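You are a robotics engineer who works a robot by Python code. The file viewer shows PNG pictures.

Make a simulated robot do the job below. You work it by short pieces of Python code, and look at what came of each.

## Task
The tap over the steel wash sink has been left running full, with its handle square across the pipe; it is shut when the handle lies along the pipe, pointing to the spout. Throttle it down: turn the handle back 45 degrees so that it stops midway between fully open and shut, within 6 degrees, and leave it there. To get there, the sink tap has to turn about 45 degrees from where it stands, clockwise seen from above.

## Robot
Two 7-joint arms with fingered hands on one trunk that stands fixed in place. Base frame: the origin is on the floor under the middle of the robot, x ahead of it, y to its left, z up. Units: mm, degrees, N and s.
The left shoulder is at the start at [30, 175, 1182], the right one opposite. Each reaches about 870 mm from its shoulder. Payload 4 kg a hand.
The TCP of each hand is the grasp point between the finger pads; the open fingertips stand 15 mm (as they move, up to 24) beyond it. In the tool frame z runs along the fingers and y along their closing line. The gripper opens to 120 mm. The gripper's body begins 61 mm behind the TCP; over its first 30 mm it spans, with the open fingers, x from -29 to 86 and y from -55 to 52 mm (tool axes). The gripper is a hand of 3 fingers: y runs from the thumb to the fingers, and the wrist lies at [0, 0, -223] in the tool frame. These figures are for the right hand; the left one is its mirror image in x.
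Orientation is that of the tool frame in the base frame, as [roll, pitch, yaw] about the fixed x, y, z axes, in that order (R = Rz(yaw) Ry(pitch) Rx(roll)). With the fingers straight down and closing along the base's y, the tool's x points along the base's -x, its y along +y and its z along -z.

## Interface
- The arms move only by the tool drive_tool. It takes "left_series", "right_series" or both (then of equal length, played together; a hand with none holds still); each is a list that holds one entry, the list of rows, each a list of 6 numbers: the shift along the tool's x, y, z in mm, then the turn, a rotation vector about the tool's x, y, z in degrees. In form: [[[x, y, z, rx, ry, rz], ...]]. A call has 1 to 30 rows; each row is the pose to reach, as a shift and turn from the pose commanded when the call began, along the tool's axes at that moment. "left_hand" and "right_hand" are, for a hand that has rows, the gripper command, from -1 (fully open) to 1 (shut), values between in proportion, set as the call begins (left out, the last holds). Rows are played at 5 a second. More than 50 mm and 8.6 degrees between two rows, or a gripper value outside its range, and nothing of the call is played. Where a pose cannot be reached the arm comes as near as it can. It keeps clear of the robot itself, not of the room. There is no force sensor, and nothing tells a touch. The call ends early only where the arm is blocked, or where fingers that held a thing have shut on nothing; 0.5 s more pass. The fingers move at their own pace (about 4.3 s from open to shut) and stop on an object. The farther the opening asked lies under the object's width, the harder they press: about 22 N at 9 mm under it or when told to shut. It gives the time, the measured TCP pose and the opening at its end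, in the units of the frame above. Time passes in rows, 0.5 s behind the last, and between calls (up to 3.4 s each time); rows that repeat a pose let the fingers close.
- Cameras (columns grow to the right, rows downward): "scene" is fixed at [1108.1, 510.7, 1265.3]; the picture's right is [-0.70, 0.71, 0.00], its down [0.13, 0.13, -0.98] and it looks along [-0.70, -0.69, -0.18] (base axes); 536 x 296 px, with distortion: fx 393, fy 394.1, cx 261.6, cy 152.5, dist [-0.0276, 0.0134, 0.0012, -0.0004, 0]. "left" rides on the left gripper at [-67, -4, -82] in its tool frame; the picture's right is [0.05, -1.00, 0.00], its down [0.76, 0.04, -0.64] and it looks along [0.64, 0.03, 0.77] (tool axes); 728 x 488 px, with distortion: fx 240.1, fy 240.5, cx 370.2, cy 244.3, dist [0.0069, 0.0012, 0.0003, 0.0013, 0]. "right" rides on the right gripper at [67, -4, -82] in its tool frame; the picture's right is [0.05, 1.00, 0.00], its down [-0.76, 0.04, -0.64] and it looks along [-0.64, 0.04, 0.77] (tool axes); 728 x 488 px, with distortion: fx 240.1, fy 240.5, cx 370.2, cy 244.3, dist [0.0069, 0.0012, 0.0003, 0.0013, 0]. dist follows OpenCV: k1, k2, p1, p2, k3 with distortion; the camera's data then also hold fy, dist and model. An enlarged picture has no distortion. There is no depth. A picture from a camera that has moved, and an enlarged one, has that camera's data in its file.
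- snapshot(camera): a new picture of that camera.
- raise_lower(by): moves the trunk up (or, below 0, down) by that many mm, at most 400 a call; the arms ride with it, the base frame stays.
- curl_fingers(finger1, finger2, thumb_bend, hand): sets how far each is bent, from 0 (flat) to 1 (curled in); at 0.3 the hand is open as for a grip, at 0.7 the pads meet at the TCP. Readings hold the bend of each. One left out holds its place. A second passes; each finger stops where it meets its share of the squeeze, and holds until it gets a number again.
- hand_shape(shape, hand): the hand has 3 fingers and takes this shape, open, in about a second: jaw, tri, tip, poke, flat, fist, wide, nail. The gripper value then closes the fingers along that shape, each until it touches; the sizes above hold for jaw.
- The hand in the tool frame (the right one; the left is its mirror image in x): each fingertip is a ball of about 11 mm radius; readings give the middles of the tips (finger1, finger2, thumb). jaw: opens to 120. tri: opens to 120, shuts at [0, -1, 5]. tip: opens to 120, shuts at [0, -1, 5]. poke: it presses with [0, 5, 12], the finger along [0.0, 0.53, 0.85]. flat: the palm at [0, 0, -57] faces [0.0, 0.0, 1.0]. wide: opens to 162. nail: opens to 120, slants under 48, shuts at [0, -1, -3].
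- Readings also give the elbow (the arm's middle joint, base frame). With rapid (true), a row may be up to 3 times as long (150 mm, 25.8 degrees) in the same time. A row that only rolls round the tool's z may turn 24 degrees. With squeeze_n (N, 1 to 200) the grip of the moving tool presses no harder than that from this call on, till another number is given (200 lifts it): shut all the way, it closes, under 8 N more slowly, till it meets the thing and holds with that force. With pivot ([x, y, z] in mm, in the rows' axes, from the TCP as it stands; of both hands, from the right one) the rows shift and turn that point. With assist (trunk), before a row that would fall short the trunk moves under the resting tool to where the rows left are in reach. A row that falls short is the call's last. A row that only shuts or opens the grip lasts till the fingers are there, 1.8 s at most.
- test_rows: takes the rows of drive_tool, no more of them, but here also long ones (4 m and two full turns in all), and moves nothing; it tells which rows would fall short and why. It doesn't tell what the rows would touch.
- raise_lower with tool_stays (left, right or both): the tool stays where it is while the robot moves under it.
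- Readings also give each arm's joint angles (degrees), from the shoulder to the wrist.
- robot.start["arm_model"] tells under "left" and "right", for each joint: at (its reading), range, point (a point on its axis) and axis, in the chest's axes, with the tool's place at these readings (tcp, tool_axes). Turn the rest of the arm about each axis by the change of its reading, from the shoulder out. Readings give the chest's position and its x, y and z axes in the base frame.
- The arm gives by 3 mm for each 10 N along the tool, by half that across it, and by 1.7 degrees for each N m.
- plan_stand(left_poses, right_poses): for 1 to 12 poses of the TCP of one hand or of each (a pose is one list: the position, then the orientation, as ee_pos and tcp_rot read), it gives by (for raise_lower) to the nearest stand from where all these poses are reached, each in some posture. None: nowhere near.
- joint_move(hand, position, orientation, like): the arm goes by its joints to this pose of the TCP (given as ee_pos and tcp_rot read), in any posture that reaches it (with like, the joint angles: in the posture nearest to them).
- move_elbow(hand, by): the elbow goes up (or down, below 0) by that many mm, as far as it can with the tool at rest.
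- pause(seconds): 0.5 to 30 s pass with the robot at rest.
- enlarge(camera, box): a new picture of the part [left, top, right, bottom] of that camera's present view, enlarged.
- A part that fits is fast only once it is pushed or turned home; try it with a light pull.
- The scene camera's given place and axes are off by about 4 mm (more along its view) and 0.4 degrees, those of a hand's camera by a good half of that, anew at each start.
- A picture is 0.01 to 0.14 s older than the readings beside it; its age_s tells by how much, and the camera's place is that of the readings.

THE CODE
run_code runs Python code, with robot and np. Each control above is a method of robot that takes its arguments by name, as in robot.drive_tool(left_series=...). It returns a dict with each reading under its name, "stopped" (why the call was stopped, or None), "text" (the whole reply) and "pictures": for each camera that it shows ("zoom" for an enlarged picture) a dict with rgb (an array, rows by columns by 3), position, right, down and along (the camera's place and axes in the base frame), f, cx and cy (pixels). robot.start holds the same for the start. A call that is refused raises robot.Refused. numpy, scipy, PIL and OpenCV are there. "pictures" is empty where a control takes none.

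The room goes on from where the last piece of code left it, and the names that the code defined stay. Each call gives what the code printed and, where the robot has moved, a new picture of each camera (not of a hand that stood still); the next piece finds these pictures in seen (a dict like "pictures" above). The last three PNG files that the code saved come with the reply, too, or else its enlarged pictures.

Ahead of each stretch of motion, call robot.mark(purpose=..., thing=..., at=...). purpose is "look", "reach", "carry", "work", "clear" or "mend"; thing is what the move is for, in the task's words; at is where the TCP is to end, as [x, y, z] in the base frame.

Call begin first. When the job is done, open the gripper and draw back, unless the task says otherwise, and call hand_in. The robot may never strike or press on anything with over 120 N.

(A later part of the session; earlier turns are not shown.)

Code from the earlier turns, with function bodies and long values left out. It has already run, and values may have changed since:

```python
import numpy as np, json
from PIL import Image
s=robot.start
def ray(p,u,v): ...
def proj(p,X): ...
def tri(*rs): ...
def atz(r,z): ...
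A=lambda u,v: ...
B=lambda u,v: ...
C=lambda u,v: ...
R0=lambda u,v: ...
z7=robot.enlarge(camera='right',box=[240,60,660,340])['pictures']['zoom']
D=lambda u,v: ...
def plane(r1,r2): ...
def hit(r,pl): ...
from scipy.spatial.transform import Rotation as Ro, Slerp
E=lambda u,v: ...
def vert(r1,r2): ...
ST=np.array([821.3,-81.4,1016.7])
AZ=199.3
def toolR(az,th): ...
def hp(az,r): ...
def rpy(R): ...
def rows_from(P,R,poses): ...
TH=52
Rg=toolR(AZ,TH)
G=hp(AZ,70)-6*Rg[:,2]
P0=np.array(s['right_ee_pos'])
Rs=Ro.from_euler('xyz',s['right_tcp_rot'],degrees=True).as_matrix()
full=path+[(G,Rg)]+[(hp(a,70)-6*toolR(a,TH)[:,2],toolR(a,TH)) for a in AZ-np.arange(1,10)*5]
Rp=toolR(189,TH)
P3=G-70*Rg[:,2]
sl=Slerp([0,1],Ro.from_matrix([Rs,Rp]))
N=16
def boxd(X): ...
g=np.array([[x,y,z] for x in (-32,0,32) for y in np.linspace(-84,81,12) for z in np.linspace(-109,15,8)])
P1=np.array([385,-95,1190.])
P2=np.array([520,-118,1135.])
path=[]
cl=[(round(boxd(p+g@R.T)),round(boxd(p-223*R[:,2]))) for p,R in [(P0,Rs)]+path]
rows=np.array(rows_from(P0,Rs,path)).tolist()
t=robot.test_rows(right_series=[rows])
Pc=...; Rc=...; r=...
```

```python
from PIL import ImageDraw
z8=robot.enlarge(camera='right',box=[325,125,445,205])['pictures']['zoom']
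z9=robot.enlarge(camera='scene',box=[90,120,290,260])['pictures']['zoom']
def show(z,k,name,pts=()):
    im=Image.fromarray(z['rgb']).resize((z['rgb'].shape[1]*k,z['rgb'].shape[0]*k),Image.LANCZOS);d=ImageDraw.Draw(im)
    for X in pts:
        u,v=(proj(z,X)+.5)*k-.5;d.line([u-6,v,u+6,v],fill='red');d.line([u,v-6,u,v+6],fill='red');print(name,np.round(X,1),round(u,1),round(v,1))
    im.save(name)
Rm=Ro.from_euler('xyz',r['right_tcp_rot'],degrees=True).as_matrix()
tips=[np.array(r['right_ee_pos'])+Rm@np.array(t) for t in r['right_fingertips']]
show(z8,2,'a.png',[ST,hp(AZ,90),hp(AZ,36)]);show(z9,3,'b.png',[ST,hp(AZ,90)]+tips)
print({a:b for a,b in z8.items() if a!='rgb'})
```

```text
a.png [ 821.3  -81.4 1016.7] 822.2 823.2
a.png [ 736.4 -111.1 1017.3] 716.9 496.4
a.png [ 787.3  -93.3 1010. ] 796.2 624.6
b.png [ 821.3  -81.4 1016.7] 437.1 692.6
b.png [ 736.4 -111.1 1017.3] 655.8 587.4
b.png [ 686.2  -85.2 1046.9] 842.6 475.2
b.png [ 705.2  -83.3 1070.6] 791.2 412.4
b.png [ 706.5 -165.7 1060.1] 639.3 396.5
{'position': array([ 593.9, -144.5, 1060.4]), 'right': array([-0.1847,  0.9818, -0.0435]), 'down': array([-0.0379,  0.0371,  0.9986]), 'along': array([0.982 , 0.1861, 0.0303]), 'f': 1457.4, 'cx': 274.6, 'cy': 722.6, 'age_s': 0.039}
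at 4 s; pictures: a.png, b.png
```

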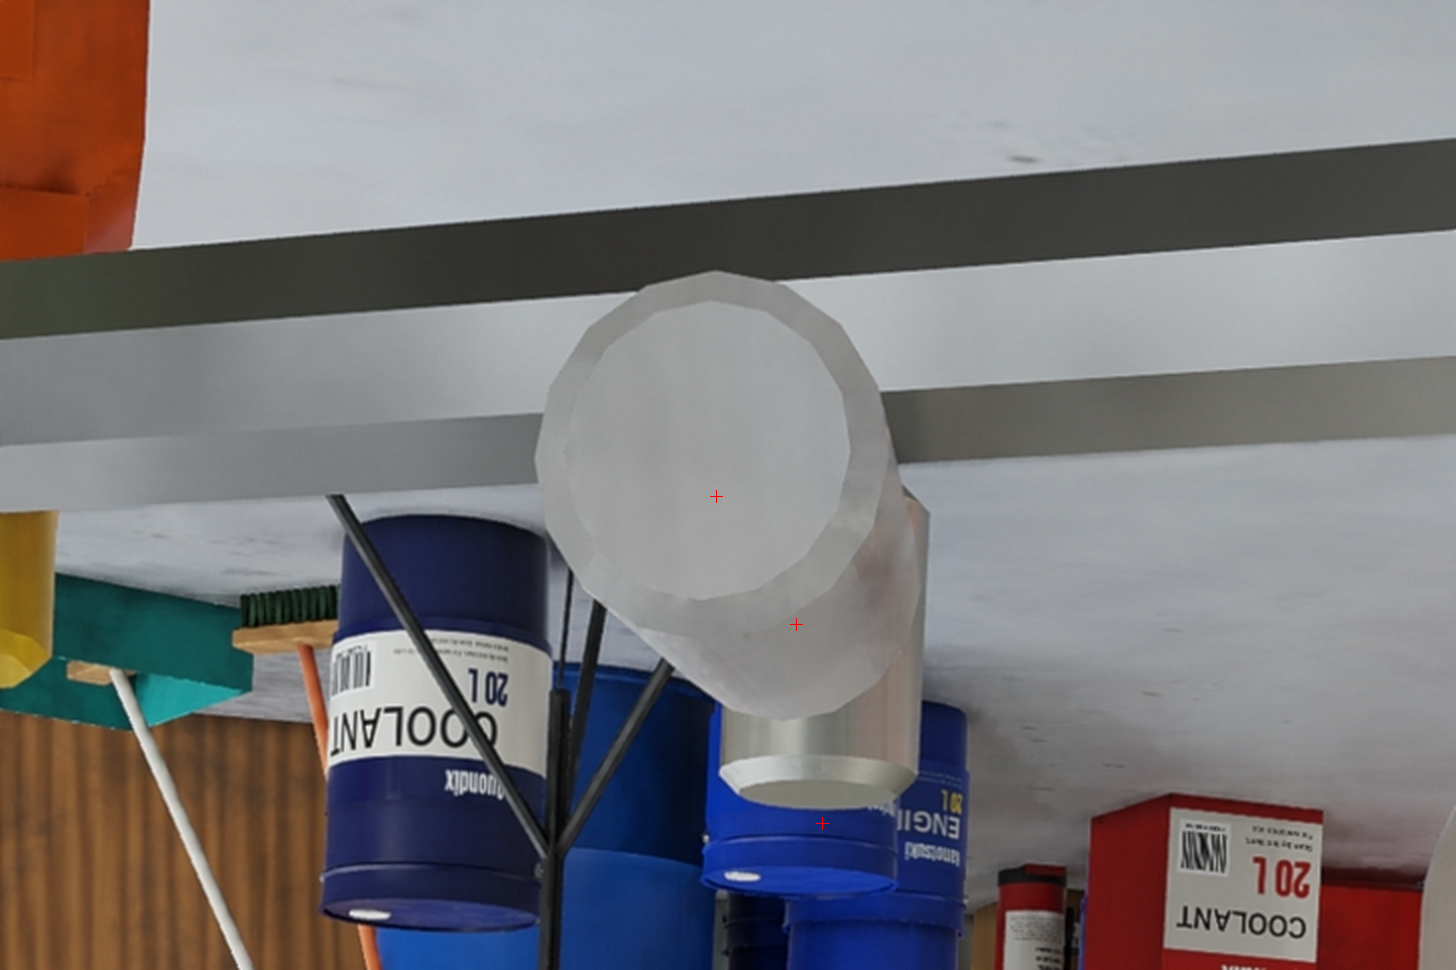

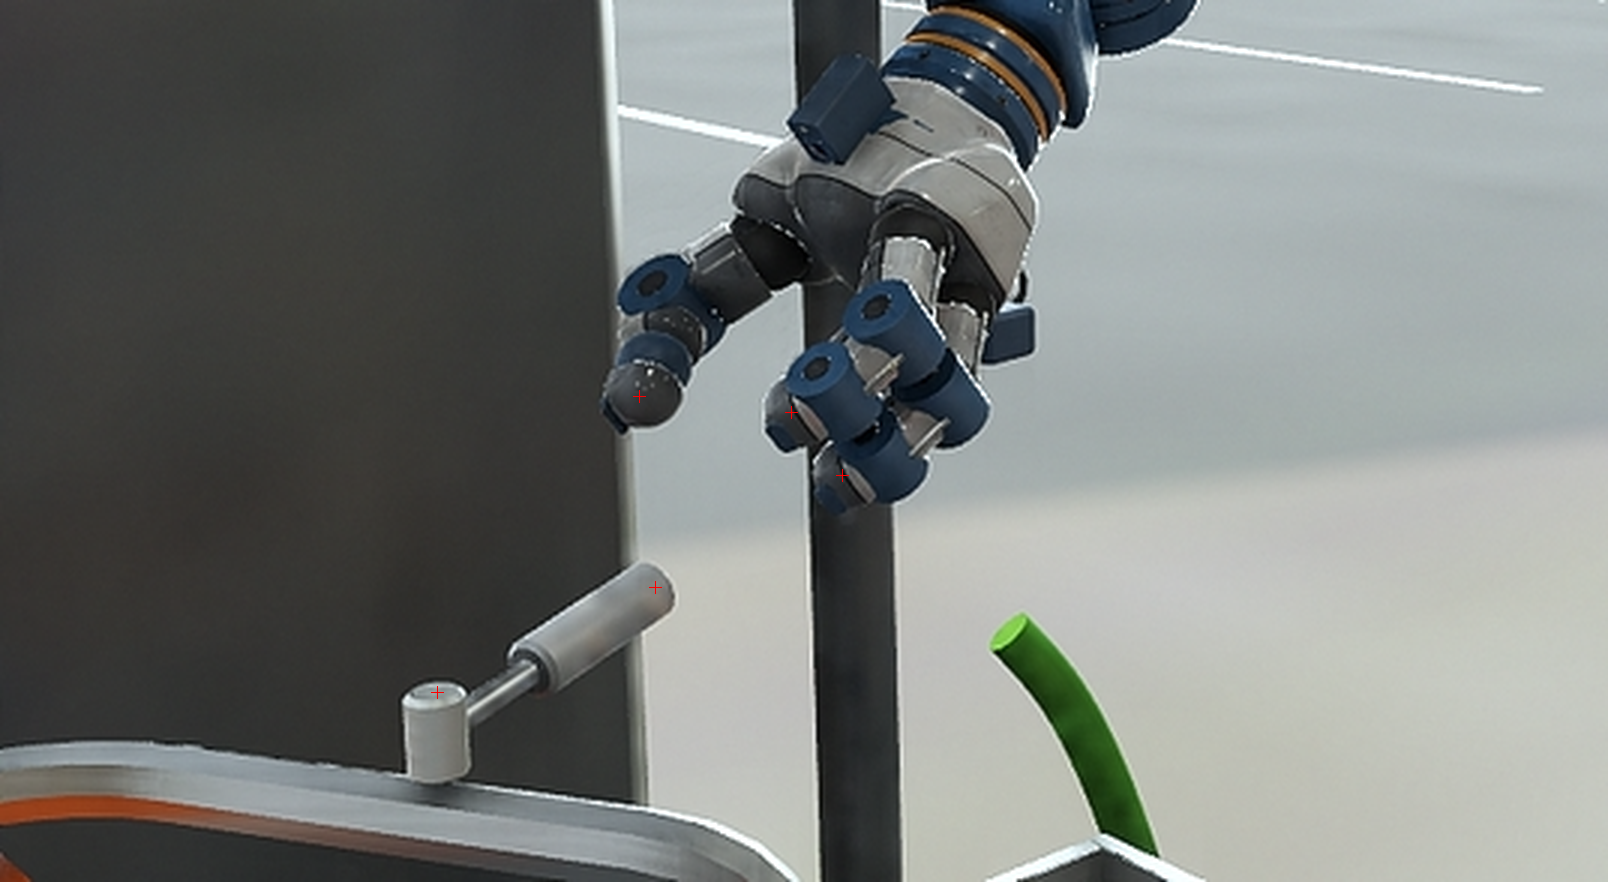

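```python
F=lambda u,v:ray(z8,(u+.5)/2-.5,(v+.5)/2-.5)
a=tri(A(443,514),B(761,661),F(818,794),F(818,794));b=tri(A(1108,197),B(716,323),F(708,450),F(708,450));print(a,b)
ST=a[0];HE=b[0];AZ=np.degrees(np.arctan2(*(HE-ST)[[1,0]]))%360;L=np.linalg.norm((HE-ST)[:2]);print(AZ,L)
pl=plane(D(400,(297+423)/2),D(1050,(382+521)/2))
p,q=hit(F(150,(247+504)/2),pl),hit(F(1400,(143+436)/2),pl);print('pipe',p,q,np.degrees(np.arctan2(*(q-p)[[1,0]])))
def hp(az,r): return np.array([ST[0]+r*np.cos(np.radians(az)),ST[1]+r*np.sin(np.radians(az)),HE[2]+(r-L)*0.136])
OFF=-6;RG=70
Rg=toolR(AZ+OFF,TH);G=hp(AZ,RG)-5*Rg[:,2];print(G)
sl=Slerp([0,1],Ro.from_matrix([Rc,Rg]))
path=[(Pc+(G-Pc)*t,sl(t).as_matrix()) for t in (0.12,0.33,0.57,0.78,0.93,1)]
rows=np.array(rows_from(Pc,Rc,path)).tolist()
t=robot.test_rows(right_series=[rows]);print(t['text'])
if t['text'].startswith('every') and abs(AZ-199.3)<2:
    robot.mark(purpose='reach',thing='sink tap handle',at=G.round(1).tolist())
    r=robot.drive_tool(right_series=[rows],right_hand=0.3);print(r['text'])
    Pc,Rc=path[-1];print(Pc,rpy(Rc))
    za=robot.enlarge(camera='scene',box=[100,170,240,260])['pictures']['zoom']
    show(za,3,'a.png',[ST,hp(AZ,L)])
```

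```text
(array([ 821.1,  -81.9, 1015.5]), [1.6, 1.1, 1.0, 1.0]) (array([ 735.9, -111.7, 1016.2]), [1.4, 1.3, 0.9, 0.9])
199.27806341490603 90.2611765932619
pipe [ 846.81456625 -135.12722387  978.57977514] [798.1381689  -45.3658298  978.43656107] 118.47038169686886
[ 751.19035641 -105.91565158 1016.52278736]
every row is in reach
right fingertips at the last pose, as now bent (base frame): [[735.0, -68.0, 1003.0], [753.0, -64.0, 1026.0], [762.0, -146.0, 1016.0]]
time: 5.8
left_ee_pos: [507.2, 182.3, 1211.6]
left_tcp_rot: [-180.0, 0.0, 179.9]
left_opening: 119.8
left_shape: jaw
left_bend: [0.3, 0.3, 0.3]
left_fingertips: [[-14.6, 71.4, 5.2], [15.6, 70.4, 4.6], [0.2, -72.5, 3.9]]
left_joint angles: [-15.7, 26.0, -8.9, 78.9, -16.3, 78.6, 101.2]
left_elbow: [202.0, 231.3, 1462.5]
right_ee_pos: [749.5, -106.0, 1016.1]
right_tcp_rot: [-179.8, 52.1, -166.7]
right_opening: 42.4
right_shape: jaw
right_bend: [0.56, 0.56, 0.56]
right_fingertips: [[14.2, 32.4, 4.5], [-15.4, 31.7, 4.2], [0.2, -33.8, 4.2]]
right_joint angles: [-1.2, 57.6, 1.3, 75.6, -127.6, 5.8, 14.3]
right_elbow: [328.6, -220.1, 1322.6]
right joints allow a turn about the tool's z of: [250.0, -220.0]
trunk travel left (down, up): [-243.0, 297.0]
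chest position: [-0.1, 0.5, 1181.3]
chest axes: [[1.0, 0.0, -0.0004], [0.0, 1.0, 0.0], [0.0004, 0.0, 1.0]]
[ 751.19035641 -105.91565158 1016.52278736] [ 180.           52.         -166.72193659]
a.png [ 821.1  -81.9 1015.5] 427.8 592.7
a.png [ 735.9 -111.7 1016.2] 768.7 427.9
at 6 s; pictures: scene, right, a.png
```

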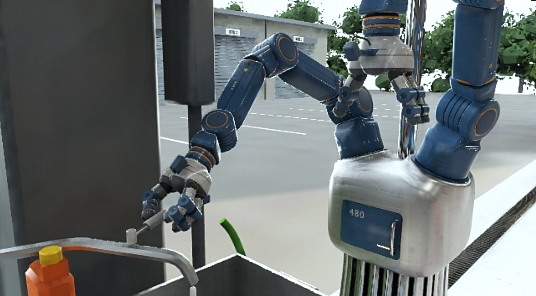

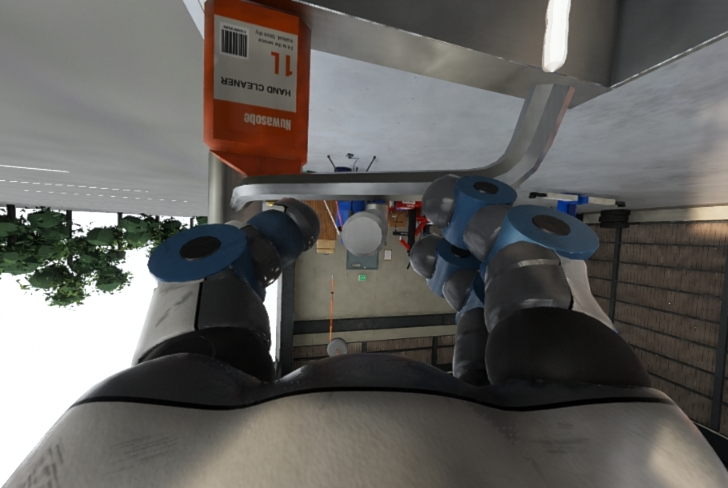

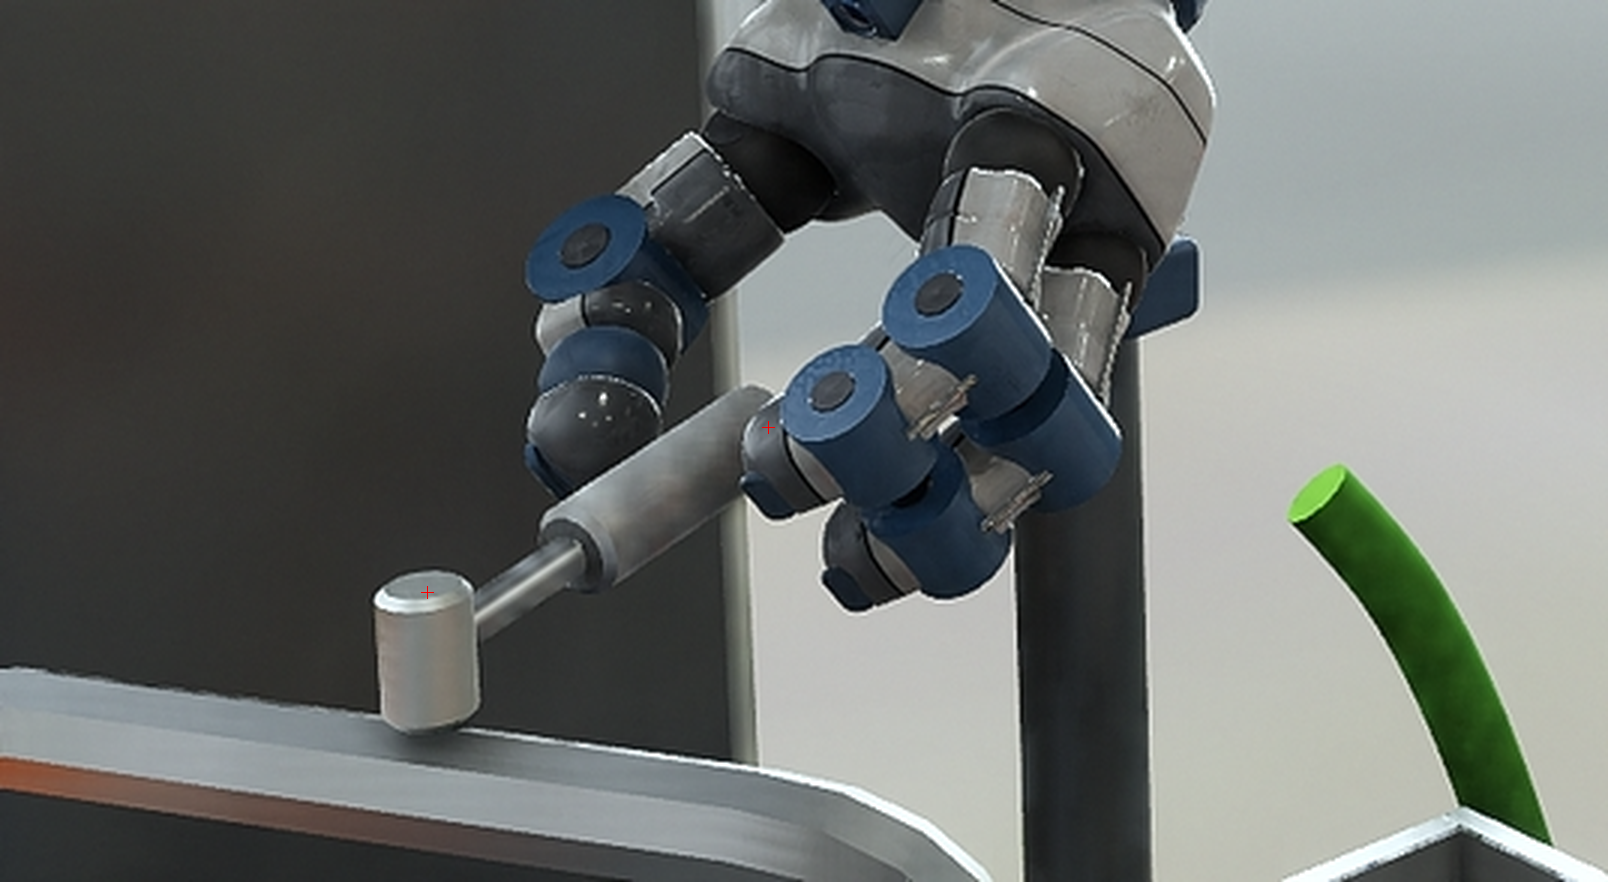

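```python
r=robot.drive_tool(right_series=[[[0,0,0,0,0,0]]],right_hand=1.0,squeeze_n=15)
def rep(r): print('\n'.join(l for l in r['text'].split('\n') if not l.startswith('left')))
rep(r)
za=robot.enlarge(camera='scene',box=[100,170,240,260])['pictures']['zoom']
show(za,3,'a.png',[ST,hp(AZ,36),hp(AZ,L)])
zb=robot.enlarge(camera='right',box=[290,170,440,270])['pictures']['zoom']
show(zb,2,'b.png',[ST,hp(AZ,L)])
```

```text
time: 8.2
right_ee_pos: [750.5, -103.7, 1017.0]
right_tcp_rot: [-179.8, 52.3, -166.6]
right_opening: 9.2
right_shape: jaw
right_bend: [0.73, 0.66, 0.65]
right_fingertips: [[16.9, 8.6, 6.3], [-18.2, 11.0, 7.5], [-0.1, -19.3, 2.5]]
right_joint angles: [-0.7, 57.6, 1.9, 75.6, -128.1, 5.9, 14.3]
right_elbow: [331.1, -219.4, 1321.0]
right joints allow a turn about the tool's z of: [250.0, -220.0]
trunk travel left (down, up): [-243.0, 297.0]
chest position: [-0.2, 0.6, 1181.3]
chest axes: [[1.0, 0.0, -0.0003], [0.0, 1.0, -0.0001], [0.0003, 0.0001, 1.0]]
a.png [ 821.1  -81.9 1015.5] 427.8 592.7
a.png [ 787.1  -93.8 1008.8] 575.4 559.2
a.png [ 735.9 -111.7 1016.2] 768.7 427.9
b.png [ 821.1  -81.9 1015.5] 827.2 647.3
b.png [ 735.9 -111.7 1016.2] 707.2 678.2
at 8 s; pictures: scene, right, a.png, b.png
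```

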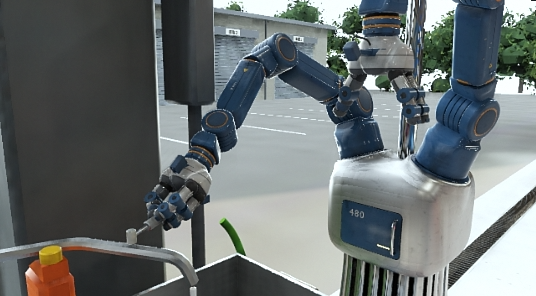

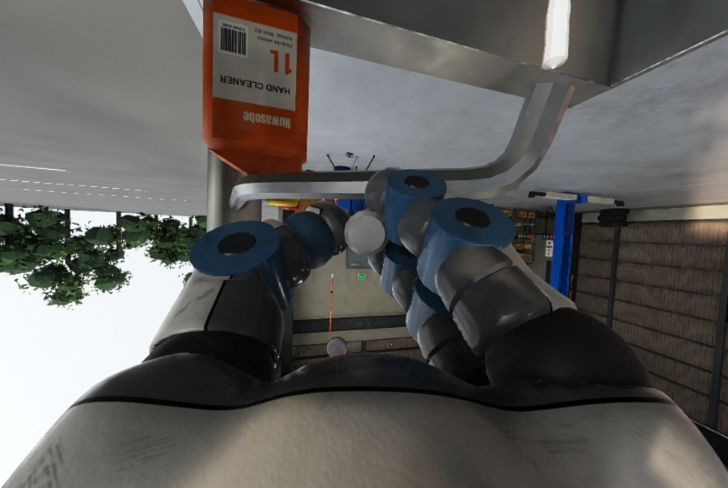

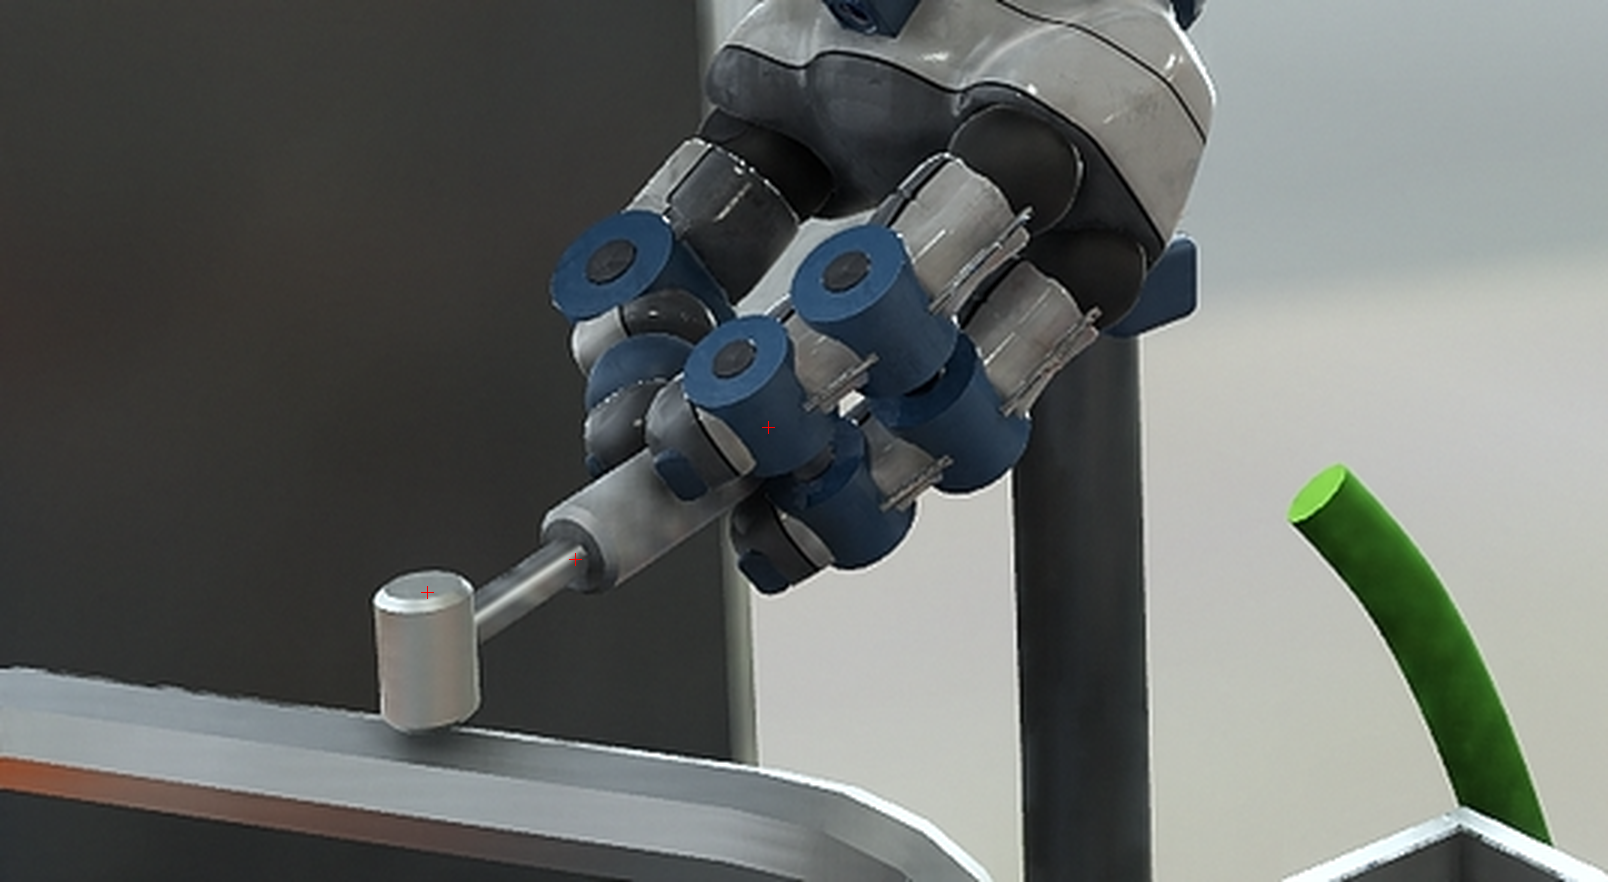

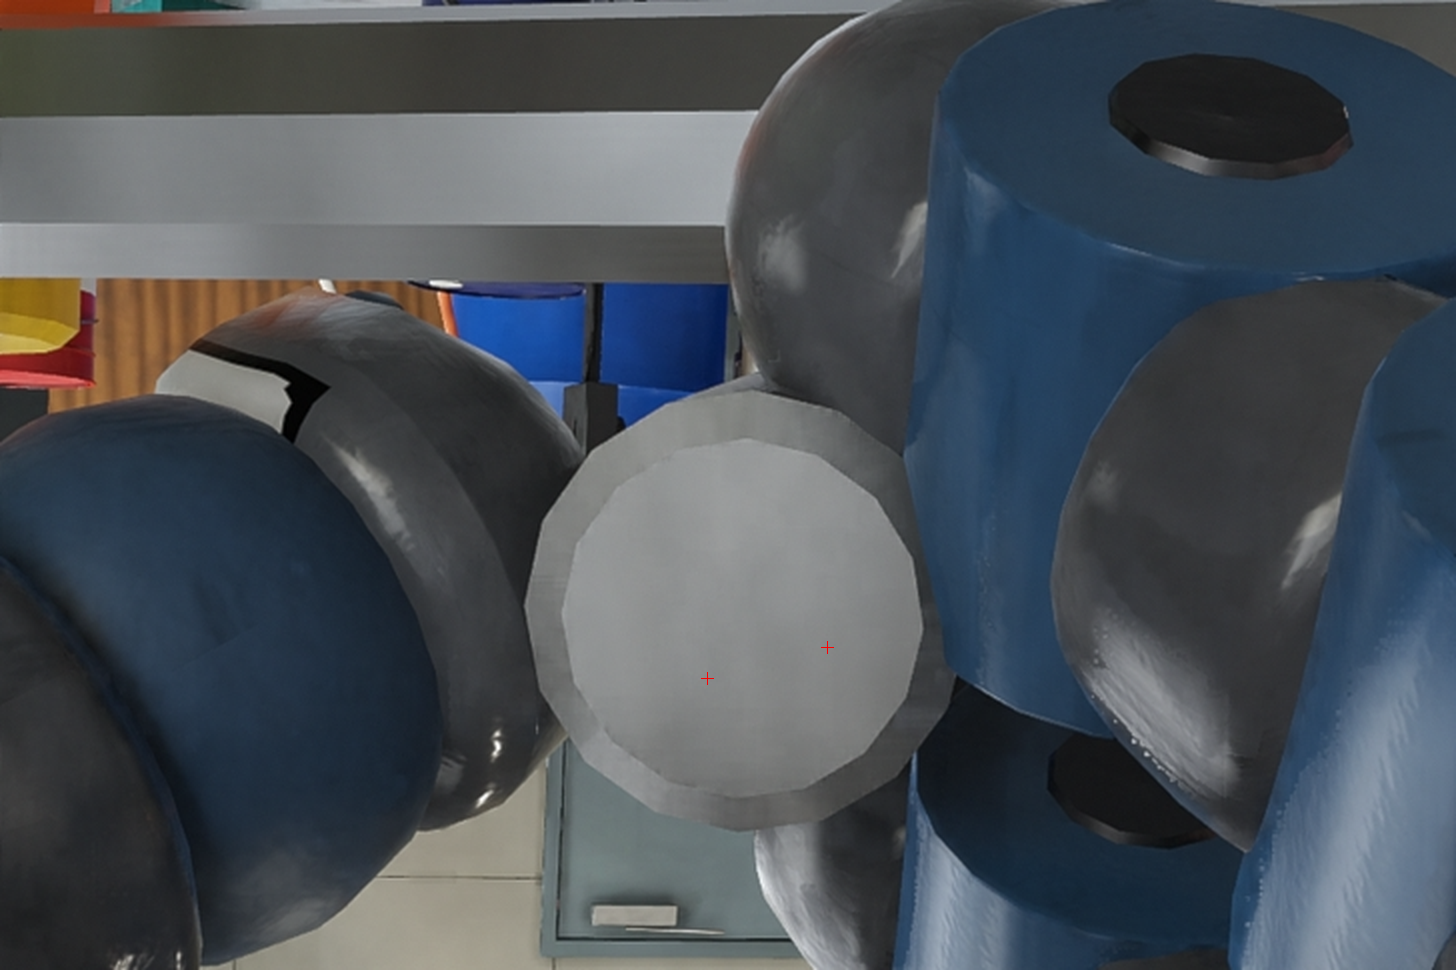

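```python
Pg,Rg0=Pc.copy(),Rc.copy()
def turned(a):
    Q=Ro.from_euler('z',-a,degrees=True).as_matrix();return ST+Q@(Pg-ST),Q@Rg0
N=14;TOT=44
path=[turned(TOT*(0.4*u+0.6*(3*u*u-2*u**3))) for u in np.arange(1,N+1)/N]
rows=np.array(rows_from(Pc,Rc,path)).tolist()
t=robot.test_rows(right_series=[rows]);print(t['text'])
if t['text'].startswith('every'):
    robot.mark(purpose='work',thing='sink tap handle',at=path[-1][0].round(1).tolist())
    r=robot.drive_tool(right_series=[rows]);rep(r)
    Pc,Rc=path[-1];print(Pc,rpy(Rc))
    za=robot.enlarge(camera='scene',box=[110,195,220,260])['pictures']['zoom']
    show(za,3,'a.png',[ST,hp(AZ-TOT,36),hp(AZ-TOT,L)])
    zb=robot.enlarge(camera='right',box=[290,170,440,270])['pictures']['zoom']
    show(zb,2,'b.png',[ST,hp(AZ-TOT,L)])
```

```text
every row is in reach
right fingertips at the last pose, as now bent (base frame): [[752.0, -41.0, 1001.0], [772.0, -50.0, 1028.0], [744.0, -68.0, 1016.0]]
time: 11.4
right_ee_pos: [751.5, -49.9, 1018.5]
right_tcp_rot: [179.6, 52.6, 149.4]
right_opening: 9.3
right_shape: jaw
right_bend: [0.73, 0.66, 0.65]
right_fingertips: [[15.5, 7.6, 6.1], [-17.2, 10.7, 7.0], [0.0, -18.8, 2.6]]
right_joint angles: [-20.5, 75.3, -4.8, 50.6, -79.5, 48.8, 7.0]
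right_elbow: [341.9, -85.0, 1266.3]
right joints allow a turn about the tool's z of: [170.0, -170.0]
trunk travel left (down, up): [-243.0, 297.0]
chest position: [0.5, -0.3, 1182.3]
chest axes: [[1.0, 0.0, -0.0002], [0.0, 1.0, -0.0004], [0.0002, 0.0004, 1.0]]
[ 754.12853755  -50.61209492 1016.52278736] [180.          52.         149.27806341]
a.png [ 821.1  -81.9 1015.5] 350.6 483.4
a.png [ 788.4  -66.8 1008.8] 653.6 495.5
a.png [ 739.1  -44.2 1016.2] 1083.1 385.5
b.png [ 821.1  -81.9 1015.5] 818.6 622.2
b.png [ 739.1  -44.2 1016.2] 705.0 635.5
at 12 s; pictures: scene, right, a.png, b.png
```

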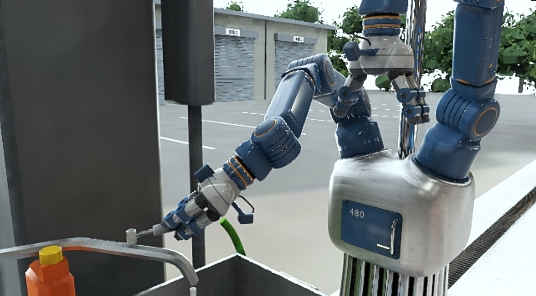

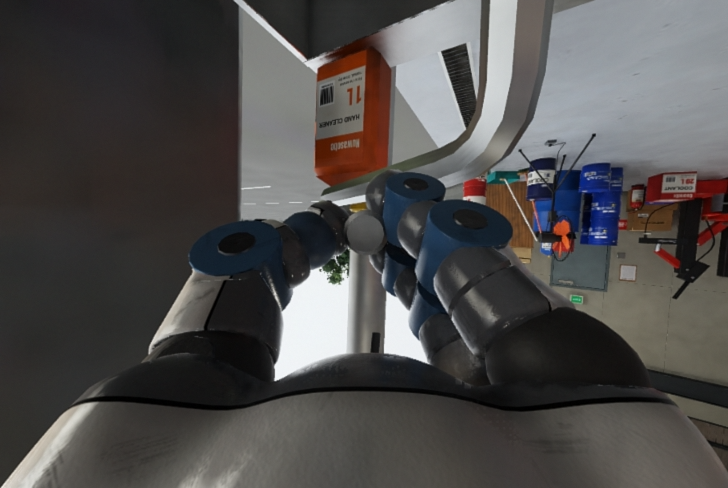

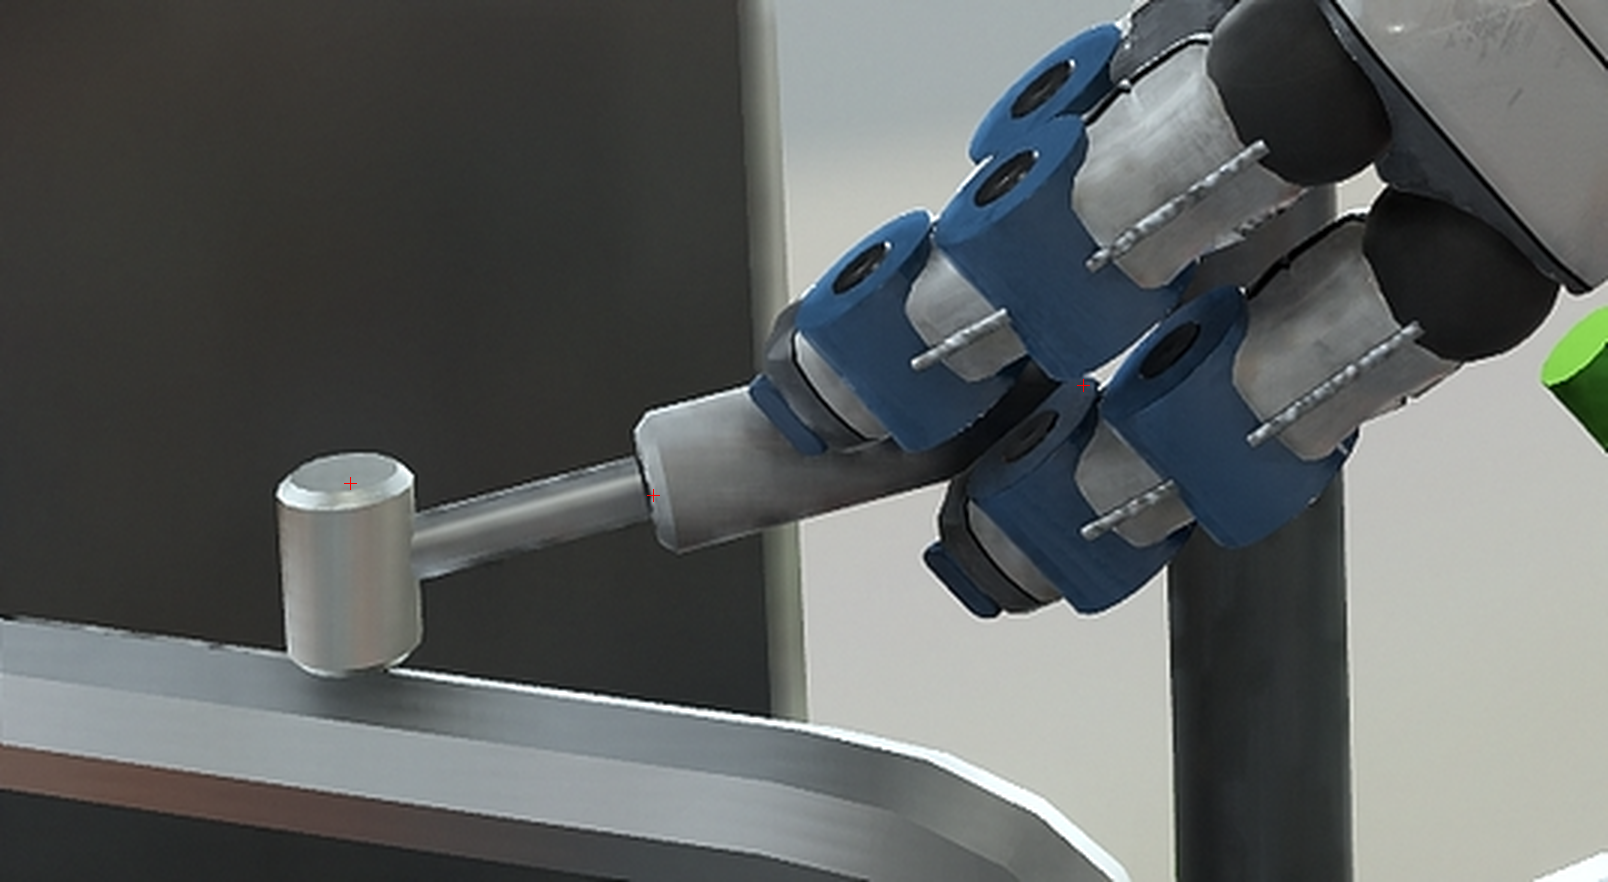

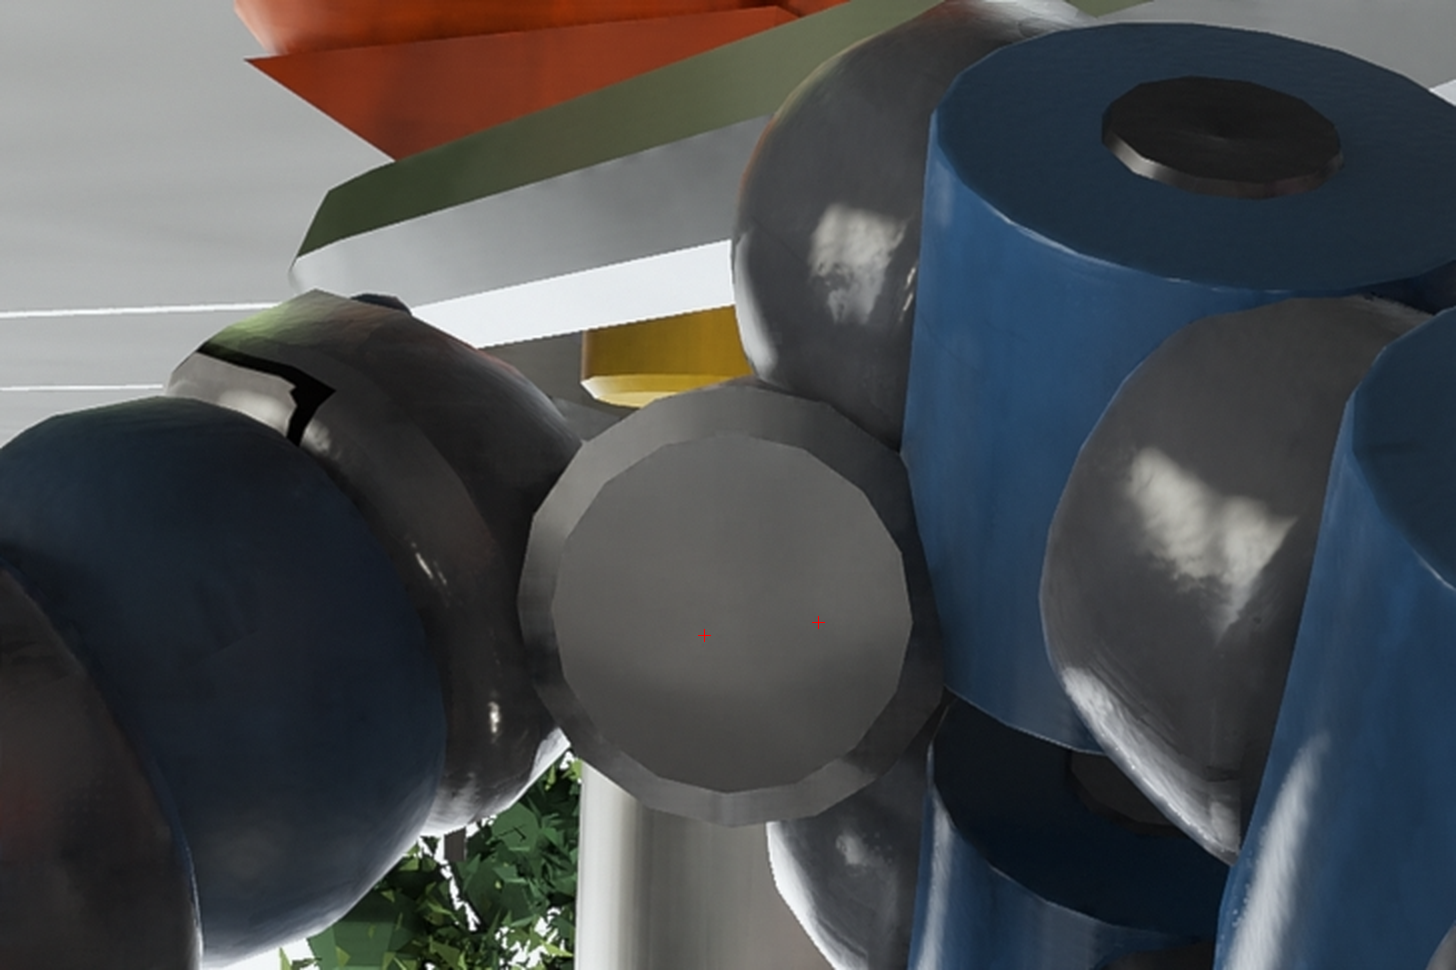

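```python
PE=np.array([680,-50,1120.])
robot.mark(purpose='clear',thing='sink tap handle',at=PE.tolist())
r=robot.drive_tool(right_series=[[[0,0,0,0,0,0]]],right_hand=0.3);rep(r)
za=robot.enlarge(camera='scene',box=[110,195,220,260])['pictures']['zoom']
show(za,3,'a.png',[ST,hp(AZ-TOT,36),hp(AZ-TOT,L)])
zb=robot.enlarge(camera='right',box=[290,170,440,270])['pictures']['zoom']
show(zb,2,'b.png',[ST,hp(AZ-TOT,L)])
```

```text
time: 13.9
right_ee_pos: [753.1, -51.6, 1015.9]
right_tcp_rot: [179.9, 52.2, 149.1]
right_opening: 42.3
right_shape: jaw
right_bend: [0.56, 0.56, 0.56]
right_fingertips: [[15.4, 32.4, 4.9], [-14.8, 32.2, 4.8], [0.1, -34.0, 4.0]]
right_joint angles: [-20.3, 75.5, -4.5, 50.0, -79.1, 49.2, 6.4]
right_elbow: [342.1, -83.2, 1265.6]
right joints allow a turn about the tool's z of: [170.0, -170.0]
trunk travel left (down, up): [-243.0, 297.0]
chest position: [0.9, -0.7, 1182.4]
chest axes: [[1.0, 0.0, -0.0005], [0.0, 1.0, 0.0], [0.0005, 0.0, 1.0]]
a.png [ 821.1  -81.9 1015.5] 350.6 483.4
a.png [ 788.4  -66.8 1008.8] 653.6 495.5
a.png [ 739.1  -44.2 1016.2] 1083.1 385.5
b.png [ 821.1  -81.9 1015.5] 842.6 654.5
b.png [ 739.1  -44.2 1016.2] 740.1 689.6
at 14 s; pictures: scene, right, a.png, b.png
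```

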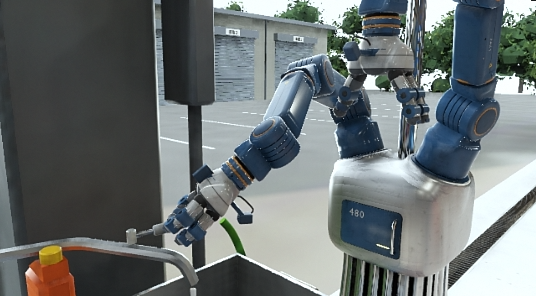

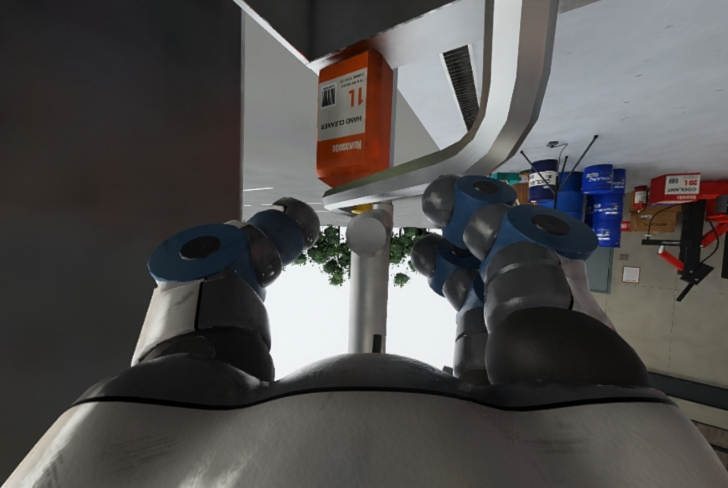

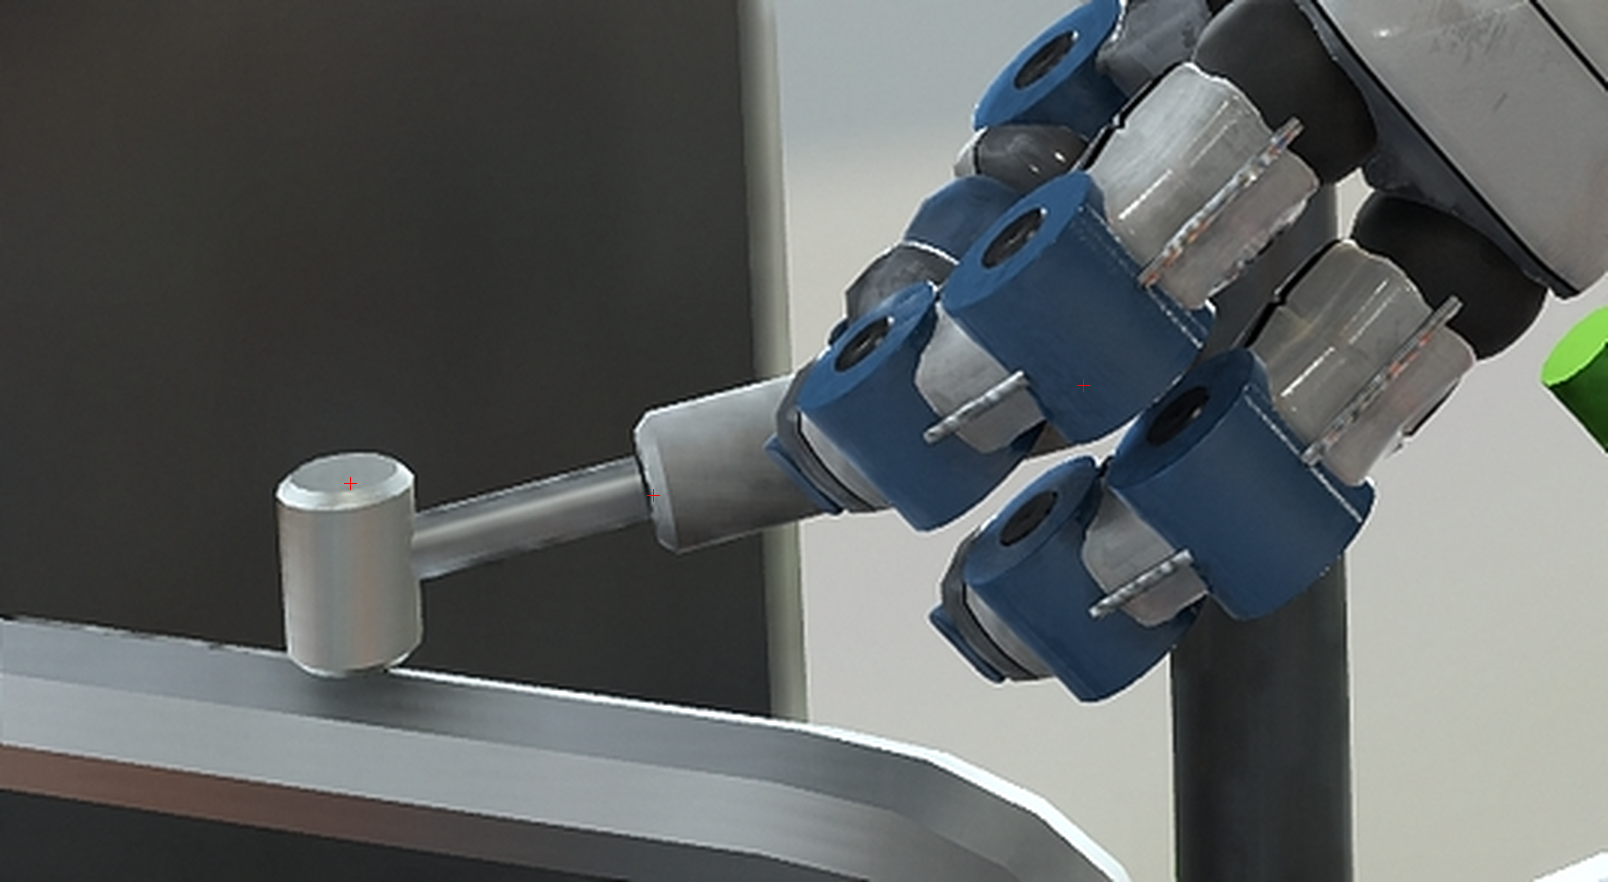

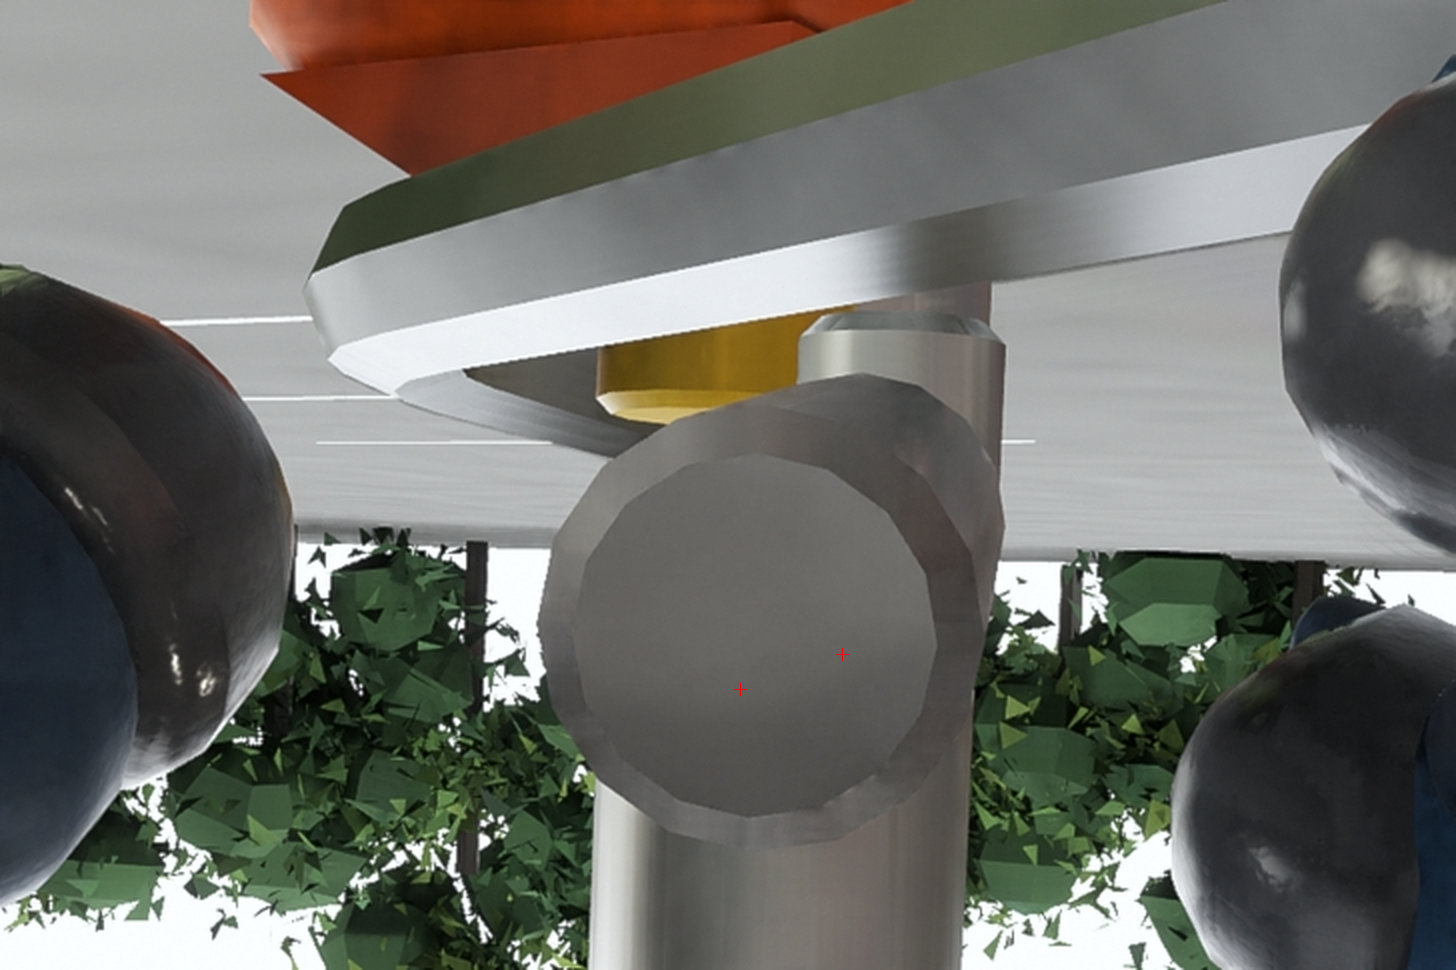

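```python
hd=np.array([np.cos(np.radians(156)),np.sin(np.radians(156)),0])
Q1=Pc+25*hd+np.array([0,0,65.])
Re=toolR(170,TH);sl=Slerp([0,1],Ro.from_matrix([Rc,Re]))
N=11;path=[]
for i in range(1,N+1):
    u=i/N;t=np.sin(u*np.pi/2)*0.6+0.4*u
    w=np.clip((t-0.2)/0.8,0,1)
    path.append(((1-t)**2*Pc+2*t*(1-t)*Q1+t*t*PE,sl(w).as_matrix()))
rows=np.array(rows_from(Pc,Rc,path)).tolist()
t=robot.test_rows(right_series=[rows]);print(t['text'])
if t['text'].startswith('every'):
    r=robot.drive_tool(right_series=[rows],right_hand=-1.0,squeeze_n=200);rep(r)
    Pc,Rc=path[-1]
    za=robot.enlarge(camera='scene',box=[115,208,199,254])['pictures']['zoom']
    show(za,3,'a.png',[ST,hp(AZ-38,L),hp(AZ-44,L),hp(AZ-50,L)])
    c=proj(robot.snapshot(camera='right')['pictures']['right'],hp(AZ-44,50));print(c)
    zb=robot.enlarge(camera='right',box=[int(c[0]-90),max(0,int(c[1]-60)),int(c[0]+90),max(0,int(c[1]-60))+120])['pictures']['zoom']
    show(zb,2,'b.png',[ST,hp(AZ-TOT,L)])
    zc=robot.enlarge(camera='scene',box=[60,210,210,296])['pictures']['zoom'];show(zc,3,'c.png')
```

```text
every row is in reach
right fingertips at the last pose, as now bent (base frame): [[679.0, -18.0, 1106.0], [697.0, -21.0, 1130.0], [676.0, -84.0, 1119.0]]
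time: 16.4
right_ee_pos: [679.7, -50.3, 1121.8]
right_tcp_rot: [179.9, 51.9, 170.0]
right_opening: 118.7
right_shape: jaw
right_bend: [0.3, 0.3, 0.31]
right_fingertips: [[14.7, 69.3, 5.4], [-15.6, 71.6, 5.3], [0.0, -71.9, 2.9]]
right_joint angles: [-24.2, 45.4, -6.4, 89.4, -92.3, 32.3, 10.0]
right_elbow: [268.7, -149.2, 1415.4]
right joints allow a turn about the tool's z of: [160.0, -180.0]
trunk travel left (down, up): [-243.0, 297.0]
chest position: [0.6, -0.8, 1182.4]
chest axes: [[1.0, 0.0, -0.0003], [0.0, 1.0, 0.0], [0.0003, 0.0, 1.0]]
a.png [ 821.1  -81.9 1015.5] 316.6 434.4
a.png [ 735.6  -52.9 1016.2] 1324.7 263.0
a.png [ 739.1  -44.2 1016.2] 1347.3 296.7
a.png [ 743.5  -35.8 1016.2] 1359.6 332.6
[377.11197161 104.68631664]
b.png [ 821.1  -81.9 1015.5] 604.8 726.7
b.png [ 739.1  -44.2 1016.2] 879.8 308.7
at 16 s; pictures: scene, right, a.png, b.png, c.png
```

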